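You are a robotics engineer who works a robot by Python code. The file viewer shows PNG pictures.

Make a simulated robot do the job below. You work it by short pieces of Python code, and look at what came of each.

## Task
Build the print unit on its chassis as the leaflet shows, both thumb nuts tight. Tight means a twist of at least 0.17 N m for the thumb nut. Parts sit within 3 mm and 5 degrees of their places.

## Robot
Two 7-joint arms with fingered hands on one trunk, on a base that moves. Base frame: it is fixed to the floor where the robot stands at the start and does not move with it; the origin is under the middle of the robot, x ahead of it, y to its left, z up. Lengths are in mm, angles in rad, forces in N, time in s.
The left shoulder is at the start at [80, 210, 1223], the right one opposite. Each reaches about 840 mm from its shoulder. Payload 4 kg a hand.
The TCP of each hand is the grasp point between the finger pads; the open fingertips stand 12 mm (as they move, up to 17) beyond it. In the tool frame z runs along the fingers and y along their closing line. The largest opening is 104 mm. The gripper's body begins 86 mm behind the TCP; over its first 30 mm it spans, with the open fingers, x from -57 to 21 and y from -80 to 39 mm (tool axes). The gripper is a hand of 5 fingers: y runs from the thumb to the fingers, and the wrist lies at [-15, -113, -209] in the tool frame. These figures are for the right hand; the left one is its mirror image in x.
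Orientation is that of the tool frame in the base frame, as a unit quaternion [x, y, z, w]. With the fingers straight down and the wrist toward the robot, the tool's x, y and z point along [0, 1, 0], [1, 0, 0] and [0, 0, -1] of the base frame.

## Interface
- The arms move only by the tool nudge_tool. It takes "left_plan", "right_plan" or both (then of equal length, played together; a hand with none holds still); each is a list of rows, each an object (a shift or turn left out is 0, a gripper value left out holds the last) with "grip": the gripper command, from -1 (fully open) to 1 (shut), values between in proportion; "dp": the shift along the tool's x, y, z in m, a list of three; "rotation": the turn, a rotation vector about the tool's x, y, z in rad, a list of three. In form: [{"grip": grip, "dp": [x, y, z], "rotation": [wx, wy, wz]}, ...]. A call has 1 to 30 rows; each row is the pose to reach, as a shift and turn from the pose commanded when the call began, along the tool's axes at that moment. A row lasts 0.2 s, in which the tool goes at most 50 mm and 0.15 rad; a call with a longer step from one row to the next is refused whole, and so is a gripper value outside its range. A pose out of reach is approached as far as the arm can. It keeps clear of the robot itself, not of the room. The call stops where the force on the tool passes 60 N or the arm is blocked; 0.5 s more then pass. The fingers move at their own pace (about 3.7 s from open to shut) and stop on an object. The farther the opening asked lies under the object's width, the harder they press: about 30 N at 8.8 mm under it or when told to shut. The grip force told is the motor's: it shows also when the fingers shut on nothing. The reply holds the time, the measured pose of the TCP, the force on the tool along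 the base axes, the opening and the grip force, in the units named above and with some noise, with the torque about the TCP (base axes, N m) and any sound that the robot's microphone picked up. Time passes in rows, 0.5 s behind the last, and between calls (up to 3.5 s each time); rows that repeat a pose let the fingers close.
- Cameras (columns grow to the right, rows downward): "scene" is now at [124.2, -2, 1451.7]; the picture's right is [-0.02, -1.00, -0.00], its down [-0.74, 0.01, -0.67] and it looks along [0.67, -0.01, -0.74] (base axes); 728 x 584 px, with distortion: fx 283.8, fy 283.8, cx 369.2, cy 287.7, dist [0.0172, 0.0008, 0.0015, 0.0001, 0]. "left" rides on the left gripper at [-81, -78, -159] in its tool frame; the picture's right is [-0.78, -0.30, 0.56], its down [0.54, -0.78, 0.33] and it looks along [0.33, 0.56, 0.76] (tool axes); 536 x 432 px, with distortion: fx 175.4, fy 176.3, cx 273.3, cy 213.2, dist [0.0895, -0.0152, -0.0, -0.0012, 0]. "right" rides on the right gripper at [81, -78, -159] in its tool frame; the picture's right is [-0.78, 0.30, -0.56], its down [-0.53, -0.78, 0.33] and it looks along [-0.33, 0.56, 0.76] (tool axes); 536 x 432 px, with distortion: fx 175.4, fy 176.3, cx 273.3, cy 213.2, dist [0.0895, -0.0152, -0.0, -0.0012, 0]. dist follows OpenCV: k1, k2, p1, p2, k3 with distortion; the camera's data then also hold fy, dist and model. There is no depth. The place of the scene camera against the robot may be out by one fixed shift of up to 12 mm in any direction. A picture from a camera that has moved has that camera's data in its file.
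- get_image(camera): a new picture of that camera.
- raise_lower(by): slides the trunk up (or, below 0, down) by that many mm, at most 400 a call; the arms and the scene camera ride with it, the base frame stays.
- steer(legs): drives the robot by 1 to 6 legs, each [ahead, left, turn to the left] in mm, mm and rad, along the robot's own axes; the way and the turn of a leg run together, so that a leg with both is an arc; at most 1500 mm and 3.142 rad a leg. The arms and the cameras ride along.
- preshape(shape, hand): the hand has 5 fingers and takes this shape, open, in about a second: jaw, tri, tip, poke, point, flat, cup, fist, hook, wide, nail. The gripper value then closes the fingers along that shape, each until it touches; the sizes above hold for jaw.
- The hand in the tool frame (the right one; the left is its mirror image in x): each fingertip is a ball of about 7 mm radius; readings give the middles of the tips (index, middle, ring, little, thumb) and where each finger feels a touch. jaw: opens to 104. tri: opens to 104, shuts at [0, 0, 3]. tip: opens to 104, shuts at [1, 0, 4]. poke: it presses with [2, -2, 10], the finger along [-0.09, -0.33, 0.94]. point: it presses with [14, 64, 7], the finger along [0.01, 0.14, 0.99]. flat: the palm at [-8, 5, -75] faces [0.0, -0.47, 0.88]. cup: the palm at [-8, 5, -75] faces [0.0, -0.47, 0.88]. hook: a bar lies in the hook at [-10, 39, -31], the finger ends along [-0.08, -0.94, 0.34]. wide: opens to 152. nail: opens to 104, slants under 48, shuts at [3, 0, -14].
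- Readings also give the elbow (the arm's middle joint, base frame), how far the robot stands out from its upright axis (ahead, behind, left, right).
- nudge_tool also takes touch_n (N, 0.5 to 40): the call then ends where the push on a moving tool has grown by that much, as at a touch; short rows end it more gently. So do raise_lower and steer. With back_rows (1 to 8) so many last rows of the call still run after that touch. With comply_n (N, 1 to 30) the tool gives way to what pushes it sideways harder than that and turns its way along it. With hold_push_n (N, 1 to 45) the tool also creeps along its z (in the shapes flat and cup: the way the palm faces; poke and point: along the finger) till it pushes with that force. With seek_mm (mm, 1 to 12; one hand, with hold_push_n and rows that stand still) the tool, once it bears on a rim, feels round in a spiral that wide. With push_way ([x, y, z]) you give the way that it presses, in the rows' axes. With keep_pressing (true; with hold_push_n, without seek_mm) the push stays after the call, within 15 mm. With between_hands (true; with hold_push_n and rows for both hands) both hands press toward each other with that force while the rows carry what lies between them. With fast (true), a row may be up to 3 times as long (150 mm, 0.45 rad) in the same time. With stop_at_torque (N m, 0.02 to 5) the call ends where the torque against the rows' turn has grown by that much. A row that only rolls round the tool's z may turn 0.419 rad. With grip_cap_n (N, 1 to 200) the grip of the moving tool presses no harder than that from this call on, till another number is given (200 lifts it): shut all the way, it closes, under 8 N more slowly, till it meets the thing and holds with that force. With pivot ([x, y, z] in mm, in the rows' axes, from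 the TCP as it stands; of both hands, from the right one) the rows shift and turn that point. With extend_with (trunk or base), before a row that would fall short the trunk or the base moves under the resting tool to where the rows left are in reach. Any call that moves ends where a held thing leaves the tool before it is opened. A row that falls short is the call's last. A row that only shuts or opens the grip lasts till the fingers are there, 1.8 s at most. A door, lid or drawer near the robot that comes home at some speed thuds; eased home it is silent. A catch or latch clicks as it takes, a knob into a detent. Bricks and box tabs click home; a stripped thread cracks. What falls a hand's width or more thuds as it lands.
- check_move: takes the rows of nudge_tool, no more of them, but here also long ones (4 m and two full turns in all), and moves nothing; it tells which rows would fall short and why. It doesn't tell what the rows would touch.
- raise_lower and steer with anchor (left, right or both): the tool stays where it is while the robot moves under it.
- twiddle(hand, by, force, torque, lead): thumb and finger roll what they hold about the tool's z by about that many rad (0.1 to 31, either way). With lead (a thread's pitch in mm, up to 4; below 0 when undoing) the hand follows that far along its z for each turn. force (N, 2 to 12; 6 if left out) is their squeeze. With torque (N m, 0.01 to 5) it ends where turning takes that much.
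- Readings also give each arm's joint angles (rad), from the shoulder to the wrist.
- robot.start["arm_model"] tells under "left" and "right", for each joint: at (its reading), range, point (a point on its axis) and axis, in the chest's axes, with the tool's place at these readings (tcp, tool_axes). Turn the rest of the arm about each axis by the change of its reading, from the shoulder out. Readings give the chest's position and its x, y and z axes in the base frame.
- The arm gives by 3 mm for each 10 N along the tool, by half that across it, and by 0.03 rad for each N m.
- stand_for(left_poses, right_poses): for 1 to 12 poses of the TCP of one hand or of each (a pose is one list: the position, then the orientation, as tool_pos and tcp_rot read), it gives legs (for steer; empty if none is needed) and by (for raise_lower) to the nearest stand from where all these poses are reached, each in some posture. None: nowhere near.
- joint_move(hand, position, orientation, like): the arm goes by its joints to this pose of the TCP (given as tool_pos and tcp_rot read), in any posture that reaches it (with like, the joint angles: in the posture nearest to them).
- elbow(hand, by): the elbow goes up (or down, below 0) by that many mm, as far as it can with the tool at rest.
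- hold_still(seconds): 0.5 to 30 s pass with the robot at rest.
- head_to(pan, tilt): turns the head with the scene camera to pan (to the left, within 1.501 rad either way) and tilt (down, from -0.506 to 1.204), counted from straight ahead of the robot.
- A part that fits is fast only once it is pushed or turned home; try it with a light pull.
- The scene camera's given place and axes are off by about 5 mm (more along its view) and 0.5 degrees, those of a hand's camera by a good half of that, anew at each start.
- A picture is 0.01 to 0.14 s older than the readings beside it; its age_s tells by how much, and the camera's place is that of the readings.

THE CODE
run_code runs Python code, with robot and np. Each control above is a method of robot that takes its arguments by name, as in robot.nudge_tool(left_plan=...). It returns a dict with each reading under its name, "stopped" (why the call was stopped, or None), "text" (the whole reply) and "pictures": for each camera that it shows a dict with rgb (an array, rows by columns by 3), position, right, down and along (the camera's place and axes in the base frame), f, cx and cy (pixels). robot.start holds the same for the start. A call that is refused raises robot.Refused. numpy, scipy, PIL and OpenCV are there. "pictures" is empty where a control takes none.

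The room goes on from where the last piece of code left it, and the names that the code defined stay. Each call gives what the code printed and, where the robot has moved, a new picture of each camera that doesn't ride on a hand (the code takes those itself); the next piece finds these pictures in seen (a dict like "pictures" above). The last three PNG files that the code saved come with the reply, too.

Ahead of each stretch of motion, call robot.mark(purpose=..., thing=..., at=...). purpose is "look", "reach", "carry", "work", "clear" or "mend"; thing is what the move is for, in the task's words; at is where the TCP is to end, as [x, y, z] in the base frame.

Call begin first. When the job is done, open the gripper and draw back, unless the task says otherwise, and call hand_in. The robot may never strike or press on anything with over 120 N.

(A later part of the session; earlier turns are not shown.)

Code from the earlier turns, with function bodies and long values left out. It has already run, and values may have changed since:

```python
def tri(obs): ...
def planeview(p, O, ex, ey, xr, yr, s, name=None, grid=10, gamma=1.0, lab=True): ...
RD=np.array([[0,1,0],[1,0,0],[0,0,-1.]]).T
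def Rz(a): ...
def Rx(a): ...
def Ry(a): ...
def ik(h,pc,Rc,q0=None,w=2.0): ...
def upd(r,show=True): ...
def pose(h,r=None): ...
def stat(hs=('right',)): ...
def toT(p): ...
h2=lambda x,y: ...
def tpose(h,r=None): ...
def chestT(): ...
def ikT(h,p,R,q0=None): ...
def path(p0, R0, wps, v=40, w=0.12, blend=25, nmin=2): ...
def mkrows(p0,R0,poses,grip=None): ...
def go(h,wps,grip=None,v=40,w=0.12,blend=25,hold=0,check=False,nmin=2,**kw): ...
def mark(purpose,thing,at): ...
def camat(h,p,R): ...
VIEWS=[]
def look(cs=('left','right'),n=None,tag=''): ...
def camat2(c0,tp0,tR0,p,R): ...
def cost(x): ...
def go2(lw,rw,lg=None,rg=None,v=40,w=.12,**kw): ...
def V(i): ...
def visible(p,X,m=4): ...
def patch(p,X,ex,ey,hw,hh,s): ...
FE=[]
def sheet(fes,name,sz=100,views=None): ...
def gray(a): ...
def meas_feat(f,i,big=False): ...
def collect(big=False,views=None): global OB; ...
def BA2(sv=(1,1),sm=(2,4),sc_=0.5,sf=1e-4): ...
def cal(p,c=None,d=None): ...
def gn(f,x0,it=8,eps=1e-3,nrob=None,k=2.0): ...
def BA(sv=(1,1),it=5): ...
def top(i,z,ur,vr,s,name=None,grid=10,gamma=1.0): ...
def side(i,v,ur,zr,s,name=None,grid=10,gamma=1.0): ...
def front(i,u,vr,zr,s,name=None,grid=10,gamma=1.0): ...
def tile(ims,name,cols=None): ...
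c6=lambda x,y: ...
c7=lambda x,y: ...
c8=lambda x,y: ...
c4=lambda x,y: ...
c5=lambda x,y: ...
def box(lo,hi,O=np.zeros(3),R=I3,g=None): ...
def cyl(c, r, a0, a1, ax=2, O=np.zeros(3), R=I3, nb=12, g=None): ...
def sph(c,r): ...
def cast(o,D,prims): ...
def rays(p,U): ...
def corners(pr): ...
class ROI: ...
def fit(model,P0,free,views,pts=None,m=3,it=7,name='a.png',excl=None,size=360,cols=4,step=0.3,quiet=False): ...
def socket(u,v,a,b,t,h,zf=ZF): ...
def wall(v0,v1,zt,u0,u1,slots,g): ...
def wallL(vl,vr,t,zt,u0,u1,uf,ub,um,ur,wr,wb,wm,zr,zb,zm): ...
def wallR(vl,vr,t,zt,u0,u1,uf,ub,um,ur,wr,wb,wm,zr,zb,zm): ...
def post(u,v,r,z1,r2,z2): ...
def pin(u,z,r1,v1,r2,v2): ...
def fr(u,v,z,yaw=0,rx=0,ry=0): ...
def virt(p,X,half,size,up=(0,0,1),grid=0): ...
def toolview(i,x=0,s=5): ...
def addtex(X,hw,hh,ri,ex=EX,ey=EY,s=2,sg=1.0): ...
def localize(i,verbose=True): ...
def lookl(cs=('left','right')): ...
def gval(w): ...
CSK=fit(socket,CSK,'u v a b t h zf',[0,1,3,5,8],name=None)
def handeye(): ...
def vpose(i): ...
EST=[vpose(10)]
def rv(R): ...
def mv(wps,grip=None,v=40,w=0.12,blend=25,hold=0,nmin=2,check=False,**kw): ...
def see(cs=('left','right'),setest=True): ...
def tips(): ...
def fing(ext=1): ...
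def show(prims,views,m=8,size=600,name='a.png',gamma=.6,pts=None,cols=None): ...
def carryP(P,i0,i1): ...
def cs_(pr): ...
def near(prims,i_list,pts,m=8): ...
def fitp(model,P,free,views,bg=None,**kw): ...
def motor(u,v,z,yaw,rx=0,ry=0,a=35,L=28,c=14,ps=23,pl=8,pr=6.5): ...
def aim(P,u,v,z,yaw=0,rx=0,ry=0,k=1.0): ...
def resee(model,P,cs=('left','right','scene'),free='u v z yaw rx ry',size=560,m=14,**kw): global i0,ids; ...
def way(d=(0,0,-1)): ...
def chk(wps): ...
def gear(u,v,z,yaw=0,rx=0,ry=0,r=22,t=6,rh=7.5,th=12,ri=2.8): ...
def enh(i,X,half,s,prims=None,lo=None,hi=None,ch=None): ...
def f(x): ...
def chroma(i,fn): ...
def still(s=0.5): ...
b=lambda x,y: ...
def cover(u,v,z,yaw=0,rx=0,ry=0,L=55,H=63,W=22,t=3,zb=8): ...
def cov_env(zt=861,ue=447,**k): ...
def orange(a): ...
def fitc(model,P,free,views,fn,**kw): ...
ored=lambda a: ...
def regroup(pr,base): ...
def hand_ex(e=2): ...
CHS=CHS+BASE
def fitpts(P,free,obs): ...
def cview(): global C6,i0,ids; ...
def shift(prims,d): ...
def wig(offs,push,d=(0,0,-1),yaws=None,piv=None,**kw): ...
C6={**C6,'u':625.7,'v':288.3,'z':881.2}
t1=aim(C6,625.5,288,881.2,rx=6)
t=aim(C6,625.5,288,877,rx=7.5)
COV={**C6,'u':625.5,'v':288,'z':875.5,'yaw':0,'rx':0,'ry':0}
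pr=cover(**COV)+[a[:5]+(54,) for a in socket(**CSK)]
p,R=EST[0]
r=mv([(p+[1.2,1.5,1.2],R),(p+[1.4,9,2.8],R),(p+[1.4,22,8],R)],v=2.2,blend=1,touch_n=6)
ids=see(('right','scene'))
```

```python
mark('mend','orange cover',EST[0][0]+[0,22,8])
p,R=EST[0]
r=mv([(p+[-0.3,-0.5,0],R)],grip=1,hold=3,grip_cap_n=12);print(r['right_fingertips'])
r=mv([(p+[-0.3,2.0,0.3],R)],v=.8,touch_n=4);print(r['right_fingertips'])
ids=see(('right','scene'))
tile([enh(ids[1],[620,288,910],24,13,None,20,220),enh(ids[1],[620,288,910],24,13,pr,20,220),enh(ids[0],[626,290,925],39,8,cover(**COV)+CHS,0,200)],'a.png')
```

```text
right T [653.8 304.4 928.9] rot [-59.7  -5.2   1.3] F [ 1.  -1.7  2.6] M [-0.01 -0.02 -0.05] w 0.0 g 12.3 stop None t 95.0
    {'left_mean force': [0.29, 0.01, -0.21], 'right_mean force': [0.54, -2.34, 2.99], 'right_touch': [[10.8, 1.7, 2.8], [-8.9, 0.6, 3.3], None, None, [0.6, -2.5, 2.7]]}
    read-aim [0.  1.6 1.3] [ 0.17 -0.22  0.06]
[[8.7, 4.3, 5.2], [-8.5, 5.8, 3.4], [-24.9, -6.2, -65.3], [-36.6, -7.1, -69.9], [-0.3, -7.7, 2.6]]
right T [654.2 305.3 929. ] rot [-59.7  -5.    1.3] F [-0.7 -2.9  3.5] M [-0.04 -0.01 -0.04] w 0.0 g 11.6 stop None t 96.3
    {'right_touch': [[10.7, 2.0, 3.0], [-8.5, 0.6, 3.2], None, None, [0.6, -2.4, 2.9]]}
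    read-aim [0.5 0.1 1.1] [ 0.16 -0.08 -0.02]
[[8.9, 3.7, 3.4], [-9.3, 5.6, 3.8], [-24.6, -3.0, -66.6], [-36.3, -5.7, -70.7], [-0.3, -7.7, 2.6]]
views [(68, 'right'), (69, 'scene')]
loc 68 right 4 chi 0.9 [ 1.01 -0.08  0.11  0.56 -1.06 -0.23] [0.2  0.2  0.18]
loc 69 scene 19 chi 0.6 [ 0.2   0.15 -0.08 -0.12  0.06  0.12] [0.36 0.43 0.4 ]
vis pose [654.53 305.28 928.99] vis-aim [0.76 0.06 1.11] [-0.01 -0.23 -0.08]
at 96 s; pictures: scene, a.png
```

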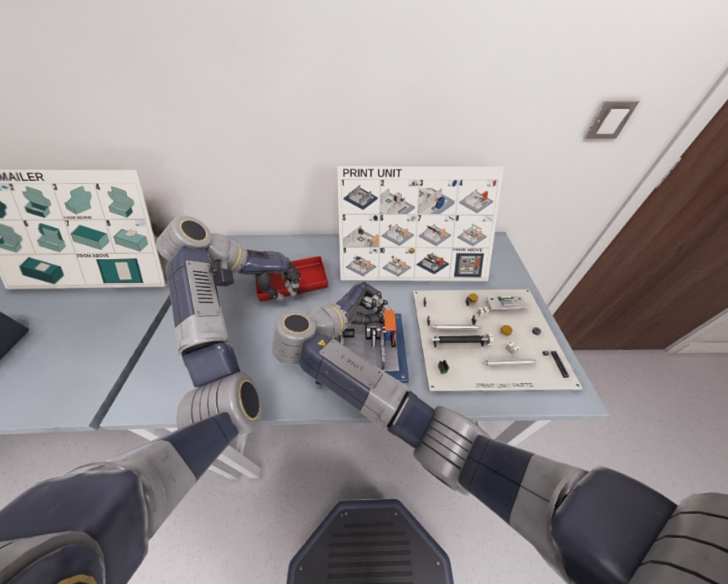

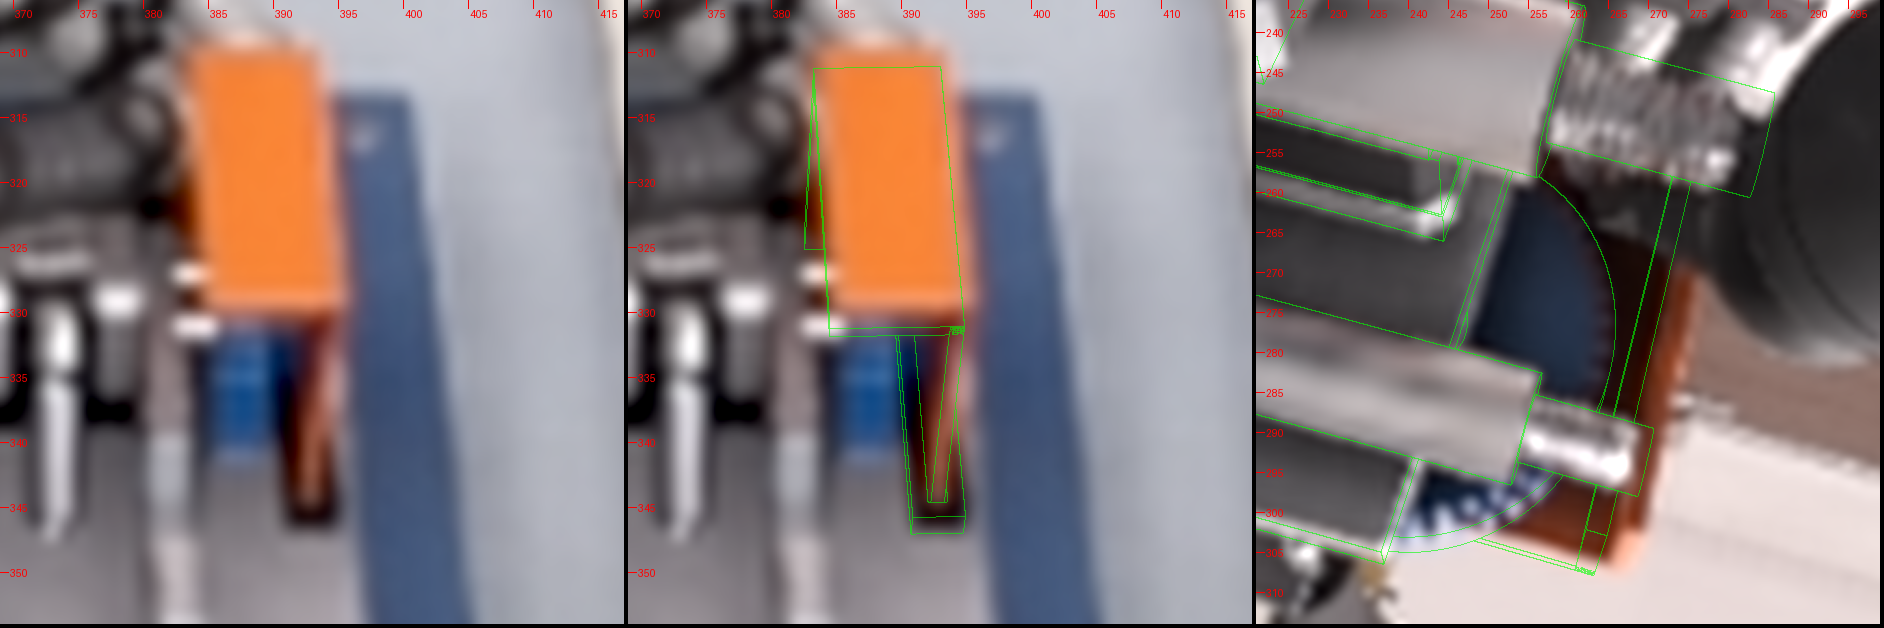

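```python
p,R=EST[0]
mark('clear','orange cover',p+[0,22,10])
r=mv([(p+[0,0.5,0.8],R)],grip=gval(5.5),hold=1);print(r['right_fingertips'])
r=mv([(p+[0,6,3.8],R),(p+[0,21,10],R)],v=2.2,blend=1,touch_n=6)
ids=see(('right','scene'))
tile([enh(ids[1],[620,288,910],24,13,None,20,220),enh(ids[1],[620,288,910],24,13,pr,20,220),enh(ids[0],[626,290,925],39,8,cover(**COV)+CHS,0,200)],'a.png')
```

```text
right T [653.9 306.3 929.9] rot [-59.7  -5.2   1.4] F [-0.1 -1.5  2.9] M [ 0.01  0.   -0.01] w 4.9 g 0.1 stop None t 98.5
    {'right_touch': [[14.1, 7.0, 3.4], None, None, None, None]}
    read-aim [-0.7  0.5  0.1] [0.17 0.09 0.28]
[[9.5, 8.2, 3.8], [-8.5, 9.5, 4.4], [-24.6, -3.0, -66.6], [-36.3, -5.7, -70.7], [-0.8, -12.6, 3.1]]
right T [653.2 328.4 939. ] rot [-59.7  -5.2   1.4] F [-0.4  0.3  0.1] M [-0.03 -0.02 -0.05] w 5.3 g 0.0 stop None t 101.3
    read-aim [-1.4  2.1  0. ] [0.17 0.09 0.28]
views [(70, 'right'), (71, 'scene')]
loc 70 right 6 chi 0.9 [ 0.69 -0.11 -0.49 -0.12 -0.75 -0.34] [0.23 0.15 0.21]
loc 71 scene 19 chi 0.5 [-0.01  0.26  0.02 -0.2  -0.03 -0.11] [0.36 0.43 0.4 ]
vis pose [654.22 328.28 939.26] vis-aim [-0.31  2.    0.27] [0.14 0.13 0.08]
at 101 s; pictures: scene, a.png
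```

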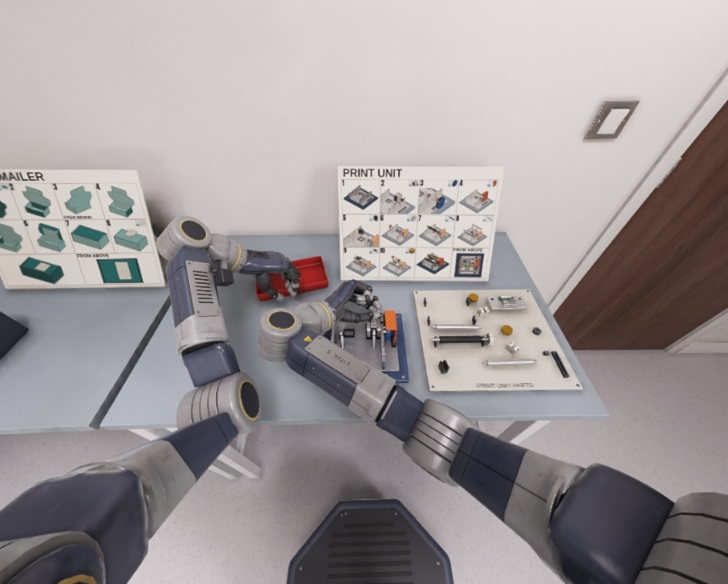

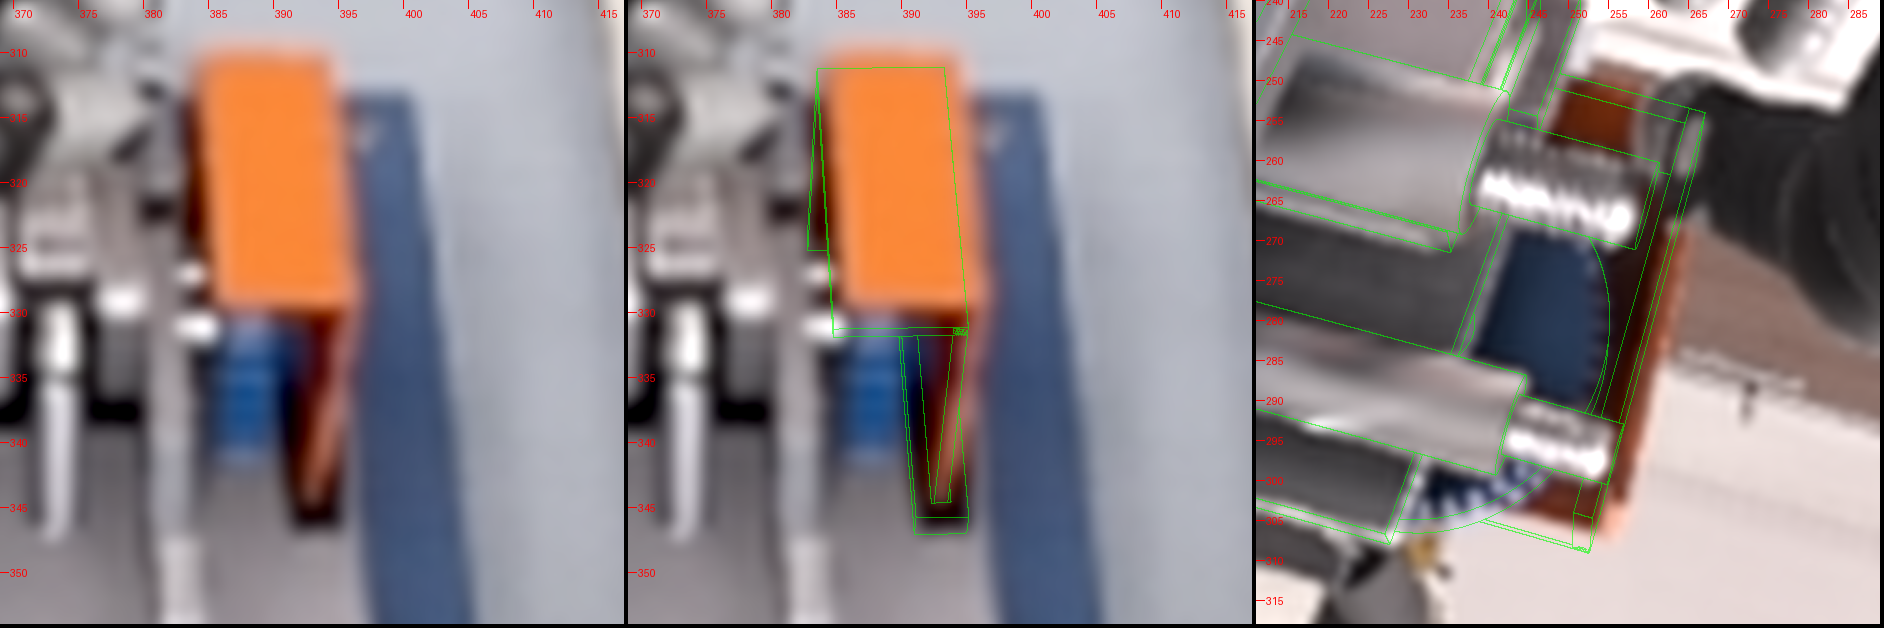

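```python
p,R=EST[0];Gs=Rx(18)@RD
ps_=np.array([622,288.5,947])-Gs@[-8.5,7.5,4]
mark('work','orange cover',ps_-[0,0,4])
r=mv([(p+[-4,2,30],Rx(-45)@RD),(ps_+[0,0,22],Gs),(ps_+[0,0,6],Gs)],grip=gval(1),v=14,w=.13,blend=8);print(r['right_fingertips'])
r=mv([(ps_+[0,0,-14],Gs)],v=1.8,touch_n=13)
print(r['text'][-400:])
ids=see(('left','right','scene'))
tile([enh(ids[2],[620,288,910],24,13,pr,20,220),enh(ids[0],[626,290,925],39,8,cover(**COV)+CHS,0,200),enh(ids[1],[626,290,915],39,8,cover(**COV)+CHS,0,200)],'a.png')
```

```text
right T [615.4 294.4 959.3] rot [17.8 -0.1  0. ] F [ 0.9  0.5 -0.5] M [0.02 0.   0.01] w 0.1 g 2.8 stop None t 104.2
    read-aim [ 0.9 -0.9 -0.1] [-0.2  -0.13  0.01]
[[9.0, 5.1, 3.7], [-9.4, 4.5, 4.1], [-25.3, -6.3, -60.6], [-36.2, -7.7, -66.6], [-0.6, -4.1, 3.6]]
right T [614.  297.8 952.1] rot [17.9 -0.5  0.3] F [-1.   1.9  1.7] M [-0.    0.01  0.  ] w 0.1 g 3.1 stop stopped in row 10 (right hand): the force on the tool changed by as much as was asked; the commanded pose now lies on the row's line, as far along as the tool got t 106.8
    {'right_touch': [None, [-11.0, 1.7, 9.6], None, None, None], 'heard': 'snap', 'stopped in row 10 (right hand)': "the force on the tool changed by as much as was asked; the commanded pose now lies on the row's line, as far along as the tool got"}
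    read-aim [-0.5  2.5 12.7] [-0.07 -0.56  0.18]
[189.6, 319.0, -0.162]
stands out: [647.0, 270.0, 375.0, 293.0]
chest position: [194.5, 320.4, 1222.8]
chest axes: [[0.9872, -0.1594, -0.0022], [0.1594, 0.9872, -0.0008], [0.0023, 0.0005, 1.0]]
head pan, tilt: [-0.016, 0.831]
heard: snap
stopped in row 10 (right hand): the force on the tool changed by as much as was asked; the commanded pose now lies on the row's line, as far along as the tool got
views [(72, 'left'), (73, 'right'), (74, 'scene')]
loc 72 left 19 chi 2.1 [-0.7   0.12  0.73 -0.22 -1.26  0.  ] [0.16 0.09 0.12]
loc 73 right 15 chi 1.2 [-0.07  0.36 -0.36  0.38  0.05 -0.22] [0.12 0.08 0.15]
loc 74 scene 22 chi 0.9 [ 0.1  -0.1  -0.05  0.   -0.02  0.16] [0.26 0.32 0.4 ]
vis pose [614.51 296.9  951.06] vis-aim [ 0.48 -0.91 -1.04] [-0.06 -0.07  0.02]
at 107 s; pictures: scene, a.png
```

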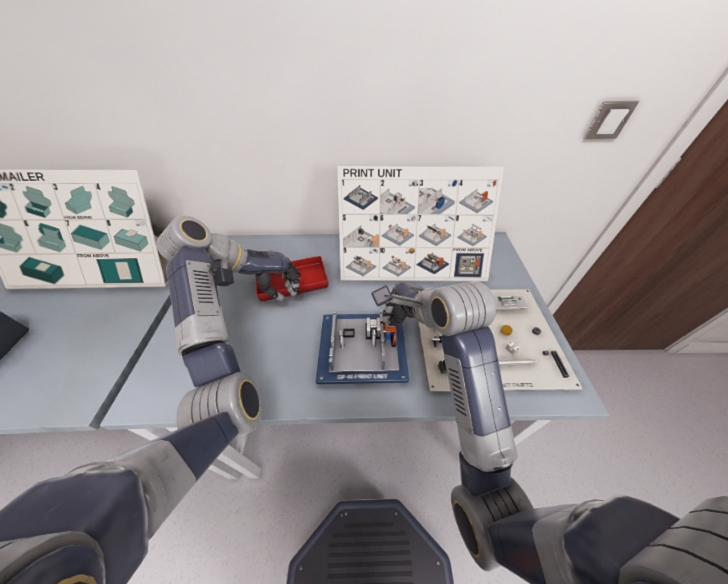

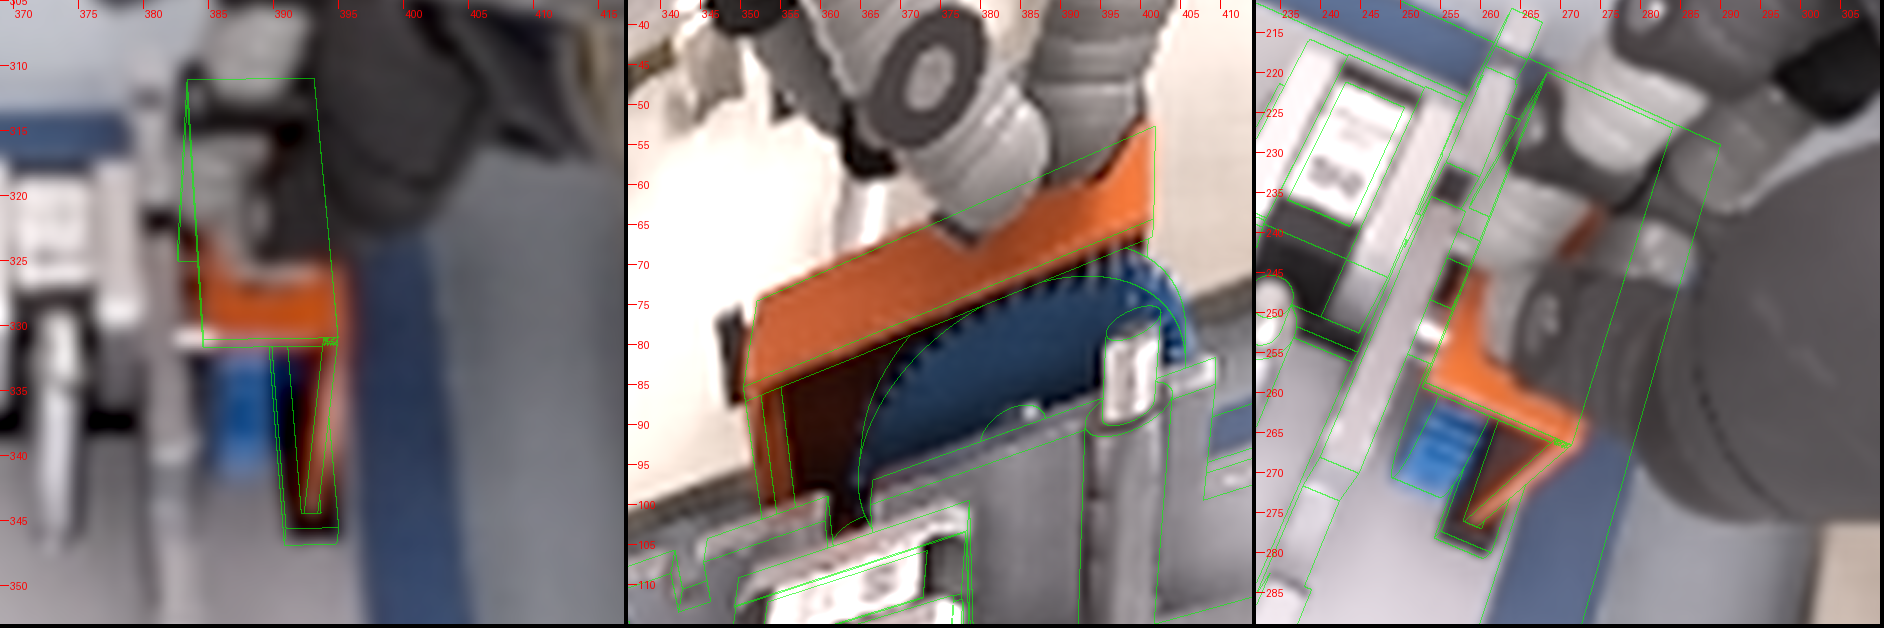

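```python
CHS+=regroup(cover(**COV),300)
def sensor(u,v,z,yaw=0,rx=0,ry=0,a=14,b=20,h1=14,h=29,a2=12,s=4):
    O,R=fr(u,v,z,yaw,rx,ry)
    return [box([-a/2,-b/2,0],[a/2,b/2,h1],O,R),box([-a2/2,-b/2,h1],[-s/2,b/2,h],O,R),box([s/2,-b/2,h1],[a2/2,b/2,h],O,R)]
print(tri([c6(873,198),c7(872,268),c8(263,1120)]),tri([c6(1024,63),c7(1007,102),c8(195,1243)]))
SE=fit(sensor,dict(u=549,v=184,z=867.8,yaw=-73,rx=0,ry=0,a=13,b=20,h1=14,h=31,a2=13,s=3.5),'u v yaw a b h1 h a2 s',[0,1,3,5,6,7,8,39],it=14,size=400,m=2)
for y in (-73,107):
    for ln in (0,12):
        q,e,pts=ikT('right',[549,184,895],Rz(y)@Rx(ln)@RD);print(y,ln,q,round(e,1),pts[3])
        q,e,pts=ikT('right',[549,184,940],Rz(y)@Rx(ln)@RD);print(y,ln,q,round(e,1),pts[3])
chk([([549,184,950],Rz(-73)@Rx(10)@RD),([549,184,895],Rz(-73)@Rx(10)@RD)]);chk([([549,184,950],Rz(107)@Rx(10)@RD),([549,184,895],Rz(107)@Rx(10)@RD)])
```

```text
(array([551.837, 194.426, 870.974]), [array([-0.5, -0. ]), array([ 1. , -0.4]), array([ 0.7, -0.9])]) (array([532.125, 187.337, 891.927]), [array([ 0.1, -0.6]), array([0. , 0.4]), array([-0. , -0.4])])
rms 19.3 u=544.43(0.07) v=183.59(0.05) yaw=-77.55(0.15) a=13.35(0.11) b=21.99(0.13) h1=10.10(0.15) h=30.97(0.08) a2=12.40(0.12) s=3.06(0.10)
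-73 0 [-0.92   0.362  0.546  1.794 -0.931 -1.987  1.239] 0.1 [262.036 217.598 936.528]
-73 0 [-1.035  0.519  0.711  1.846 -1.122 -1.987  1.047] 0.1 [273.239 262.921 955.083]
-73 12 [-0.557  0.177  0.062  1.938 -0.745 -1.947  1.503] 0.0 [243.528 157.872 924.354]
-73 12 [-0.896  0.315  0.456  1.998 -0.908 -1.987  1.292] 0.1 [256.256 204.199 932.349]
107 0 [ 0.659  0.599 -0.713  1.539  1.123 -1.987 -1.429] 0.1 [332.872  33.776 967.163]
107 0 [ 0.711  0.732 -0.801  1.587  1.297 -1.987 -1.285] 0.1 [351.91    5.191 991.084]
107 12 [ 0.636  0.756 -0.859  1.353  1.279 -1.987 -1.294] 0.1 [366.094  11.619 996.253]
107 12 [ 0.674  0.878 -0.93   1.404  1.447 -1.987 -1.174] 0.1 [ 381.777  -11.378 1022.858]
every row is in reach
every row is in reach
at 107 s; pictures: scene, a.png
```

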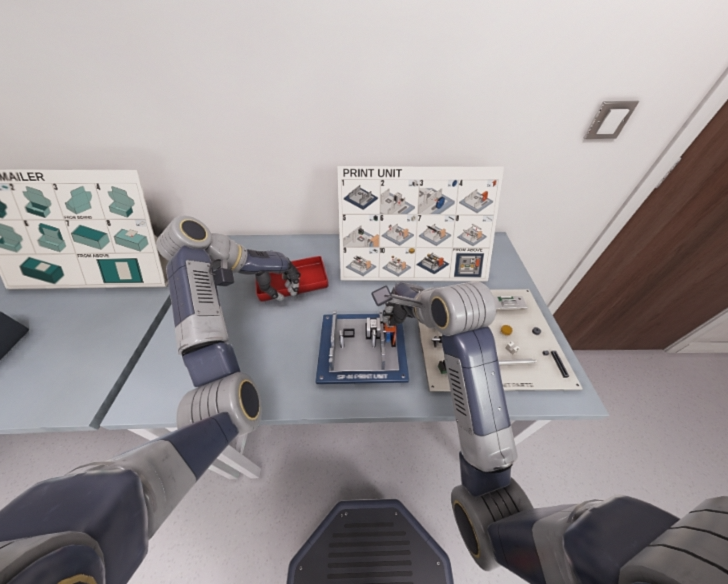

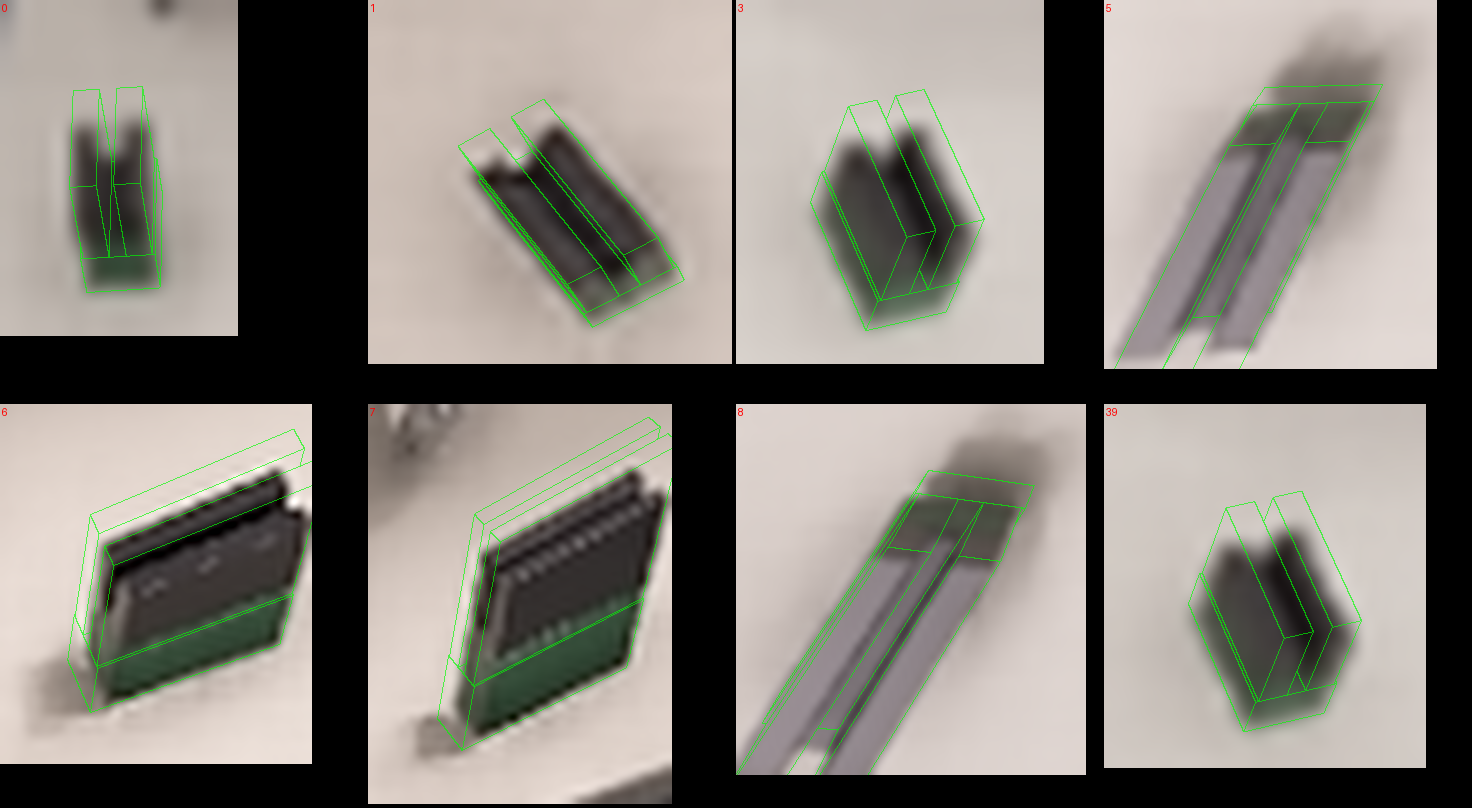

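```python
SE=fit(sensor,{**SE,'u':543,'h':24,'b':20,'a':14,'a2':14,'s':5,'yaw':-77},'u v z yaw a b h1 h a2 s',[0,1,3,5,6,7,8,39],it=14,size=400,m=3)
f5=FE[1]
tile([planeview(V(i),f['X'],f['ex'],f['ey'],(-50,52),(-50,40),6,None,0) for f,i in [(FE[1],54),(FE[1],16),(FE[1],73),(FE[4],54),(FE[4],16),(FE[4],12)]],'b.png',3)
```

```text
rms 12.0 u=543.28(0.02) v=183.59(0.03) z=867.55(0.05) yaw=-76.73(0.07) a=12.61(0.07) b=19.82(0.03) h1=14.52(0.15) h=24.05(0.06) a2=13.55(0.05) s=4.16(0.07)
at 107 s; pictures: a.png, b.png
```

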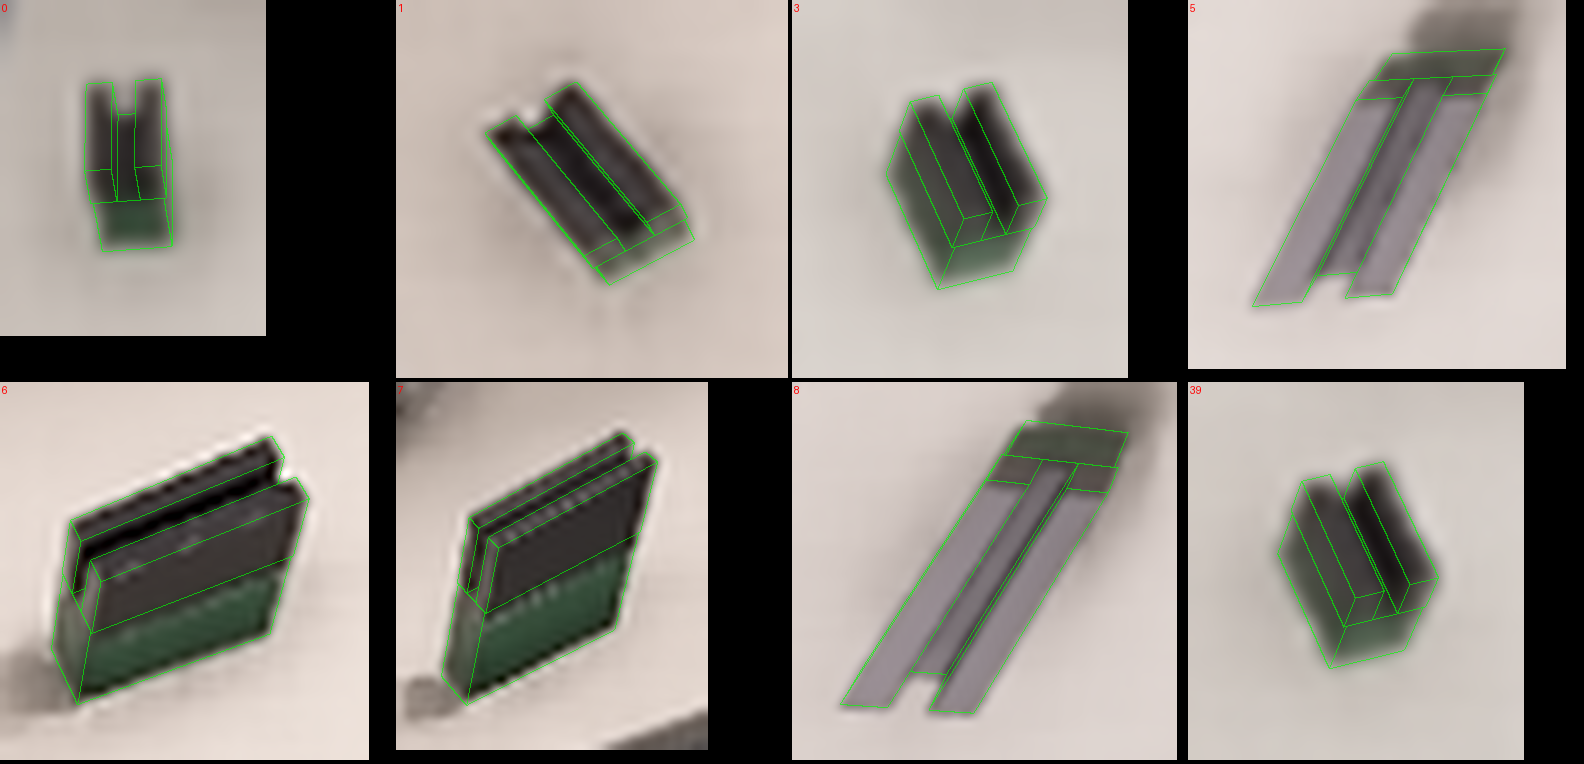

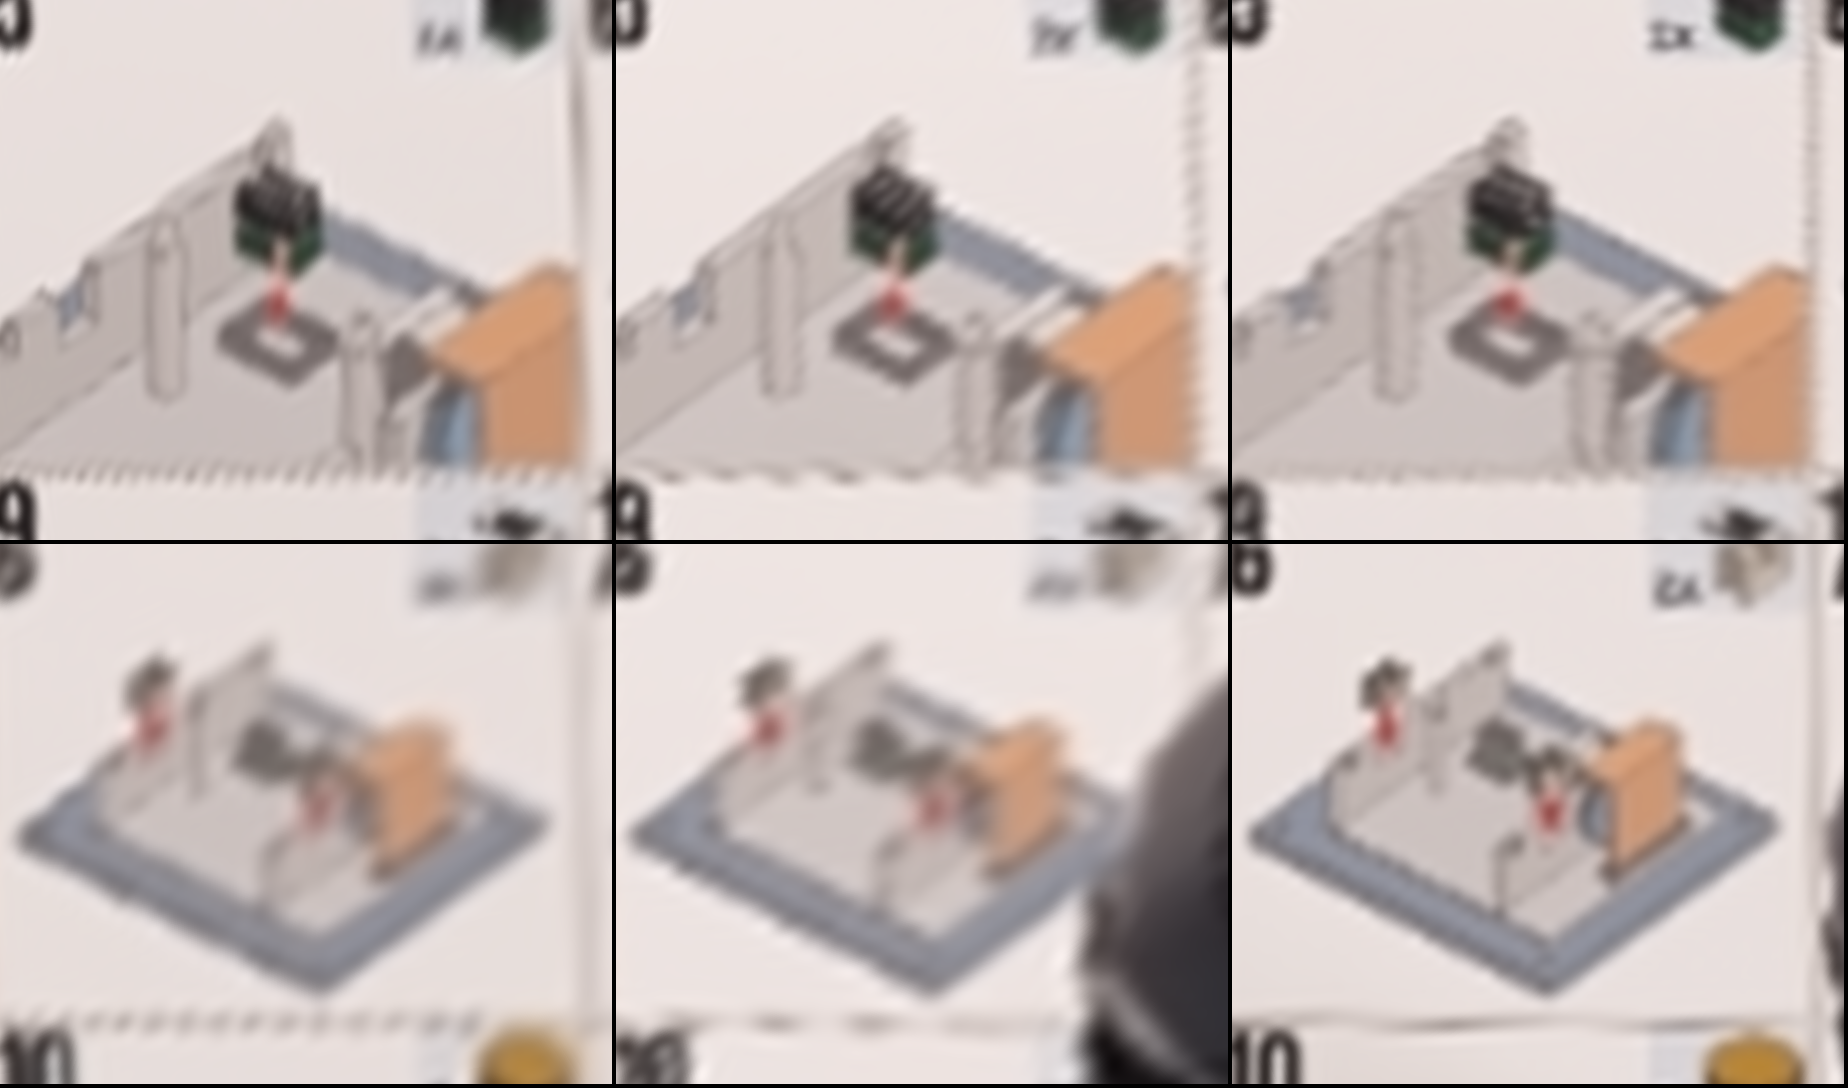

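```python
SE={**SE,'a':13.8,'a2':13.8,'b':19.9,'h':24,'h1':13}
Gs=Rx(10)@RD
Os,Rs=fr(SE['u'],SE['v'],SE['z'],SE['yaw'])
ps_=Os+Rs@(np.array([0,0,18.3])-Gs@[0,0,3.6]);Rg=Rs@Gs
mark('reach','sensor',ps_)
p,R=EST[0]
r=mv([(p+[0,0,22],R),(ps_+[0,0,45],Rg)],grip=lambda q:gval(1) if q[2]<965 and q[1]>280 else -1,v=22,w=.13,blend=10)
r=upd(robot.preshape(shape='tip',hand='right'),False)
r=mv([(ps_+[0,0,20],Rg)],grip=gval(28),v=3);print(r['right_fingertips'])
ids=see(('left','right'))
S1_=fit(sensor,SE,'u v yaw',ids[1:],excl=hand_ex(),name=None)
tp=tips();show([sph(tp[k],7) for k in (0,4)]+sensor(**SE),ids,size=700,m=14)
```

```text
right T [542.1 183.4 934.6] rot [  8.1  -6.  -76.9] F [ 0.  -0.7 -0.1] M [0.02 0.02 0.02] w 97.0 g 0.1 stop None t 110.3
    read-aim [-0.6 -0.1  0.2] [ 0.14  0.74 -0.28]
right T [542.2 182.2 908.7] rot [  8.1  -6.  -76.9] F [-0.1 -0.6 -0.3] M [-0.   -0.03 -0.02] w 29.7 g 0.1 stop None t 113.7
    read-aim [-0.5 -1.3 -0.7] [ 0.14  0.74 -0.28]
[[-0.4, 22.0, 3.9], [-9.1, -4.3, -46.3], [-24.8, -6.2, -55.2], [-36.7, -8.1, -62.2], [-0.1, -22.6, 3.0]]
views [(75, 'left'), (76, 'right')]
loc 75 left 20 chi 1.4 [-0.54  0.14  0.78 -0.35 -1.19 -0.13] [0.16 0.1  0.12]
loc 76 right 4 chi 0.7 [-0.5  -0.09  1.22 -0.2  -0.02  0.6 ] [0.22 0.18 0.29]
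vis pose [539.1  182.38 909.11] vis-aim [-3.58 -1.07 -0.29] [ 0.13  0.78 -0.21]
rms 4.6 u=542.63(0.07) v=183.70(0.05) yaw=-75.95(0.25)
at 114 s; pictures: scene, a.png
```

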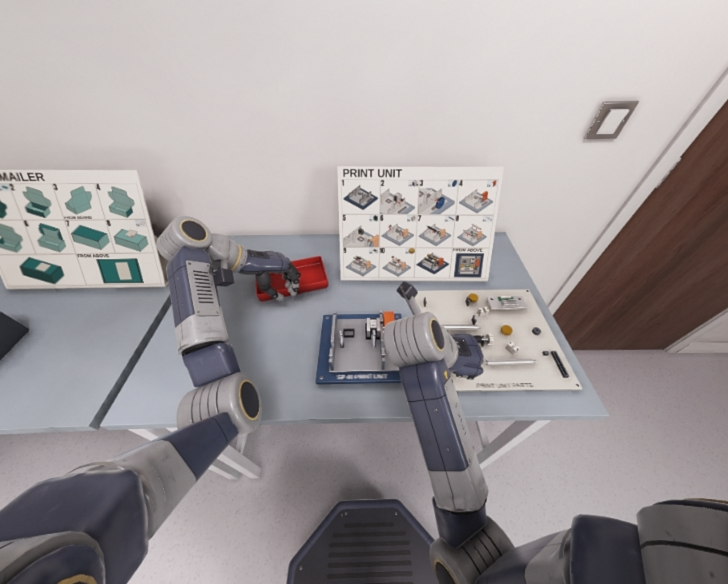

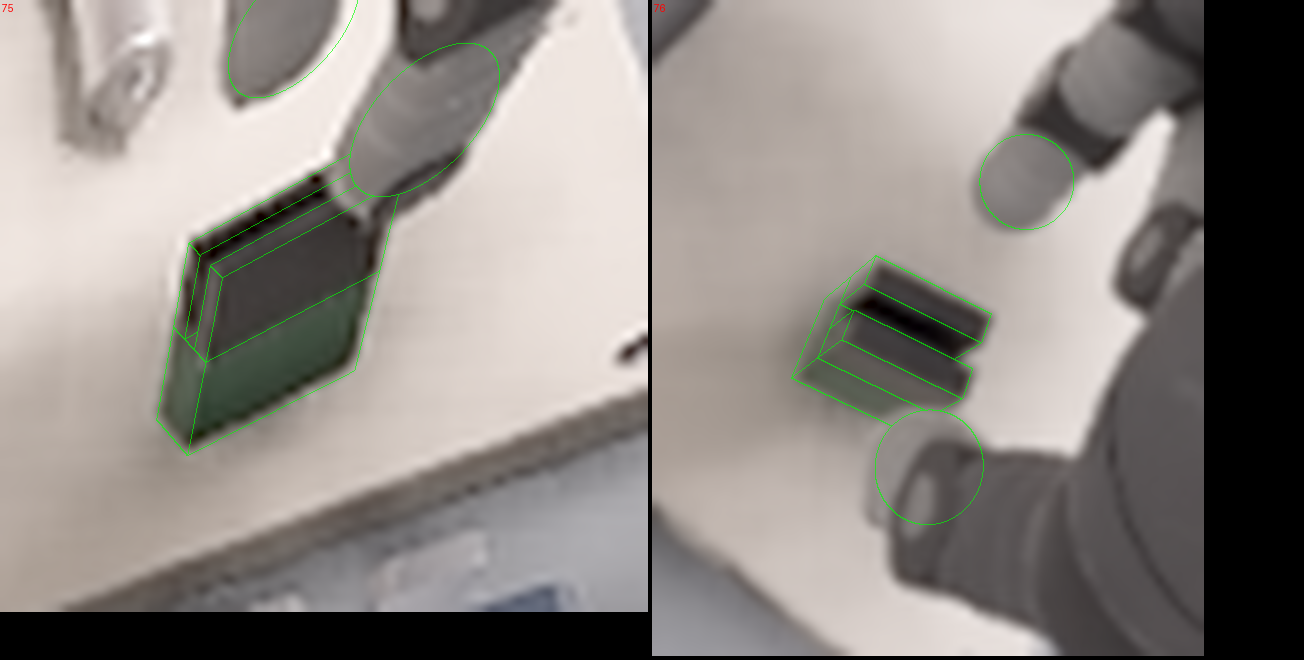

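```python
EST[0]=(EST[0][0]+[1.1,0,0],EST[0][1])
r=mv([(ps_,Rg)],grip=gval(19),v=7)
r=mv(None,grip=1,hold=1,grip_cap_n=16);print(r['right_fingertips'])
ids=see(('left','right'));i0=ids[1]
S1_=fit(sensor,SE,'u v z yaw rx ry',ids,excl=hand_ex(1),name=None)
tp=tips();show([sph(tp[k],7) for k in (0,4)]+sensor(**S1_),ids,size=700,m=14)
```

```text
right T [544.8 183.9 891. ] rot [  8.6  -6.7 -76.8] F [-0.3 -0.1  0.2] M [-0.    0.01  0.02] w 16.1 g 0.0 stop None t 115.2
    read-aim [2.1 0.5 1.6] [ 0.07 -0.09 -0.3 ]
right T [544.6 183.9 891.3] rot [  8.6  -6.7 -76.8] F [ 0.1 -0.3  0.3] M [ 0.02 -0.01 -0.01] w 7.8 g 16.1 stop None t 116.5
    {'left_mean force': [0.07, 0.17, -0.25], 'right_mean force': [-0.01, -0.1, -0.08], 'right_touch': [[1.8, 6.3, 4.5], None, None, None, [0.0, -7.3, 3.0]]}
    read-aim [1.9 0.5 1.9] [ 0.07 -0.09 -0.3 ]
[[2.2, 10.8, 3.9], [-9.0, -3.4, -54.2], [-25.1, -7.1, -62.0], [-35.6, -8.6, -68.9], [0.5, -10.7, 3.3]]
views [(77, 'left'), (78, 'right')]
loc 77 left 18 chi 0.9 [-0.62 -0.11  0.9  -0.17 -0.95  0.3 ] [0.17 0.09 0.12]
loc 78 right 4 chi 1.1 [-0.55 -2.   -0.01  0.06  0.07  0.71] [0.26 0.2  0.32]
vis pose [542.17 182.99 890.38] vis-aim [-0.5  -0.45  0.98] [ 0.08 -0.19 -0.22]
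rms 8.4 u=543.60(0.06) v=182.37(0.21) z=867.91(0.16) yaw=-72.14(0.34) rx=-2.54(0.41) ry=-0.47(0.23)
at 116 s; pictures: scene, a.png
```

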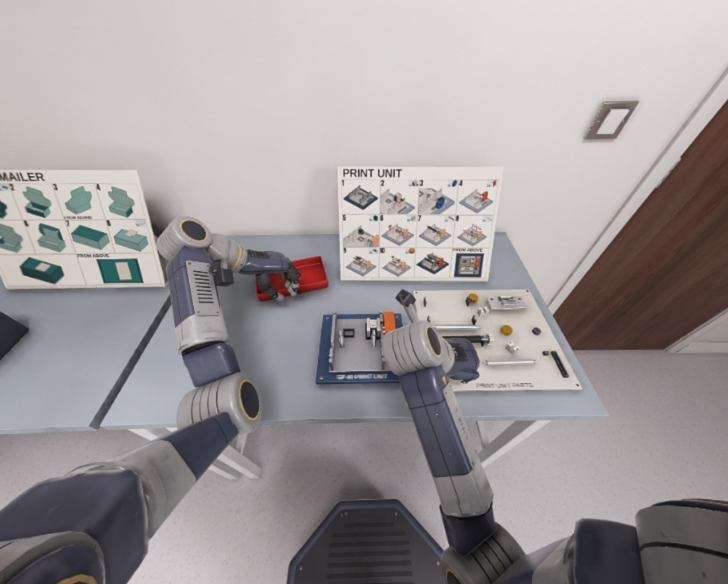

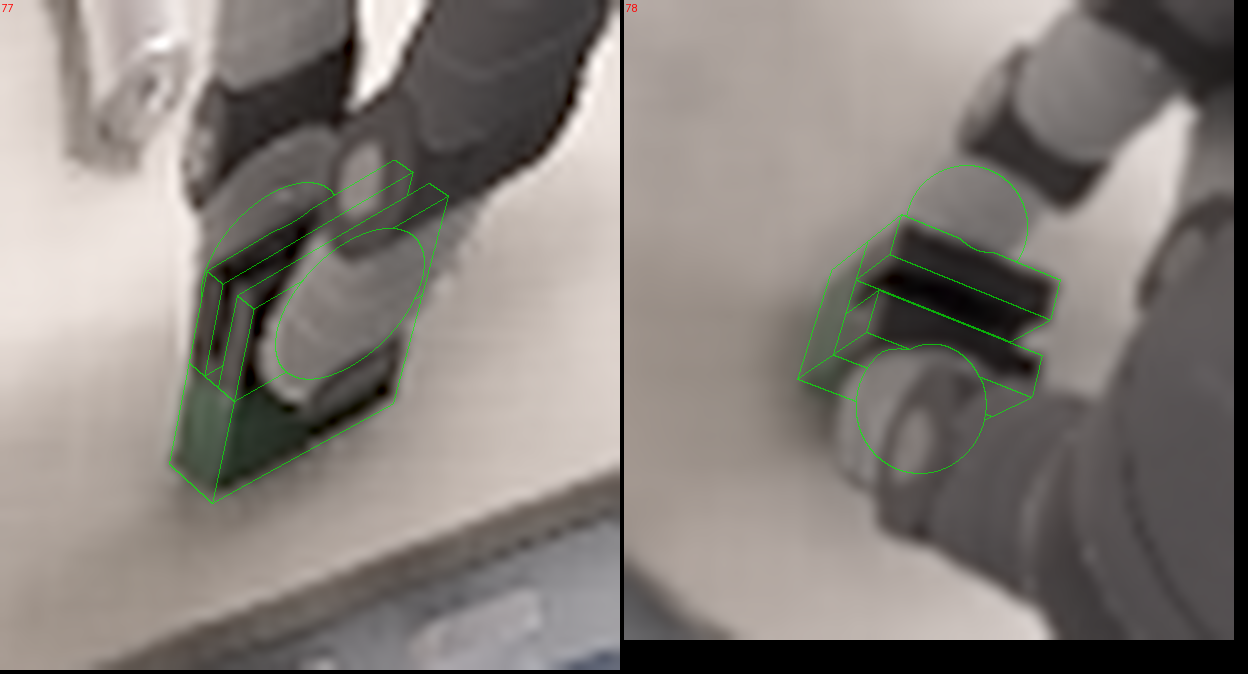

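```python
t=aim(S1_,633.6,391.6,899)
mark('carry','sensor',t[0]-[0,0,23])
p,R=EST[0]
r=mv([(p+[0,0,50],R),([560,265,985],Rz(-40)@Gs),(t[0]+[0,-4,62],t[1]),t],v=26,w=.11,blend=16);print(r['right_fingertips'])
def resee(model,P,cs=('left','right','scene'),free='u v z yaw rx ry',size=600,m=10,**kw):
    global i0,ids
    ids=see(cs);ir=[i for i in ids if VIEWS[i]['cam']=='right'][0]
    P=carryP(P,i0,ir);i0=ir
    print('pred',' '.join('%s=%.2f'%(k,P[k]) for k in 'u v z yaw rx ry'.split()))
    if free: P=fitp(model,P,free,ids,excl=hand_ex(1.5),m=3,name=None,it=10,**kw)
    show(model(**P)+CHS,ids,m=m,size=size,pts=cs_(model(**P)));return P
S2=resee(sensor,S1_)
```

```text
right T [634.6 390.9 921.1] rot [10.2  2.1 -5.1] F [-0.6  0.2  0.2] M [-0.03  0.01  0.01] w 7.9 g 16.2 stop None t 120.5
    {'right_touch': [[2.2, 7.3, 3.5], None, None, None, [1.3, -6.8, 3.6]]}
    read-aim [ 1.   0.6 -0.4] [-0.24 -0.09 -0.01]
[[2.2, 10.8, 3.9], [-8.8, -2.9, -58.1], [-24.4, -5.1, -65.2], [-36.5, -4.7, -69.1], [1.3, -12.3, 3.2]]
views [(79, 'left'), (80, 'right'), (81, 'scene')]
loc 79 left 18 chi 0.8 [-0.52  0.15  0.77 -0.27 -1.2  -0.15] [0.16 0.09 0.12]
loc 80 right 12 chi 1.2 [-0.14  0.03 -0.62 -0.03 -1.88 -2.23] [0.14 0.08 0.12]
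loc 81 scene 20 chi 0.5 [ 0.22  0.35  0.04 -0.26  0.16 -0.17] [0.29 0.34 0.4 ]
vis pose [635.98 391.16 919.44] vis-aim [ 2.4   0.86 -2.05] [-0.27 -0.05 -0.12]
pred u=636.02 v=392.35 z=896.95 yaw=-0.12 rx=-0.27 ry=-0.05
rms 9.4 u=634.22(0.07) v=393.20(0.17) z=898.08(0.18) yaw=-0.17(0.22) rx=1.45(0.35) ry=3.64(0.22)
at 121 s; pictures: scene, a.png
```

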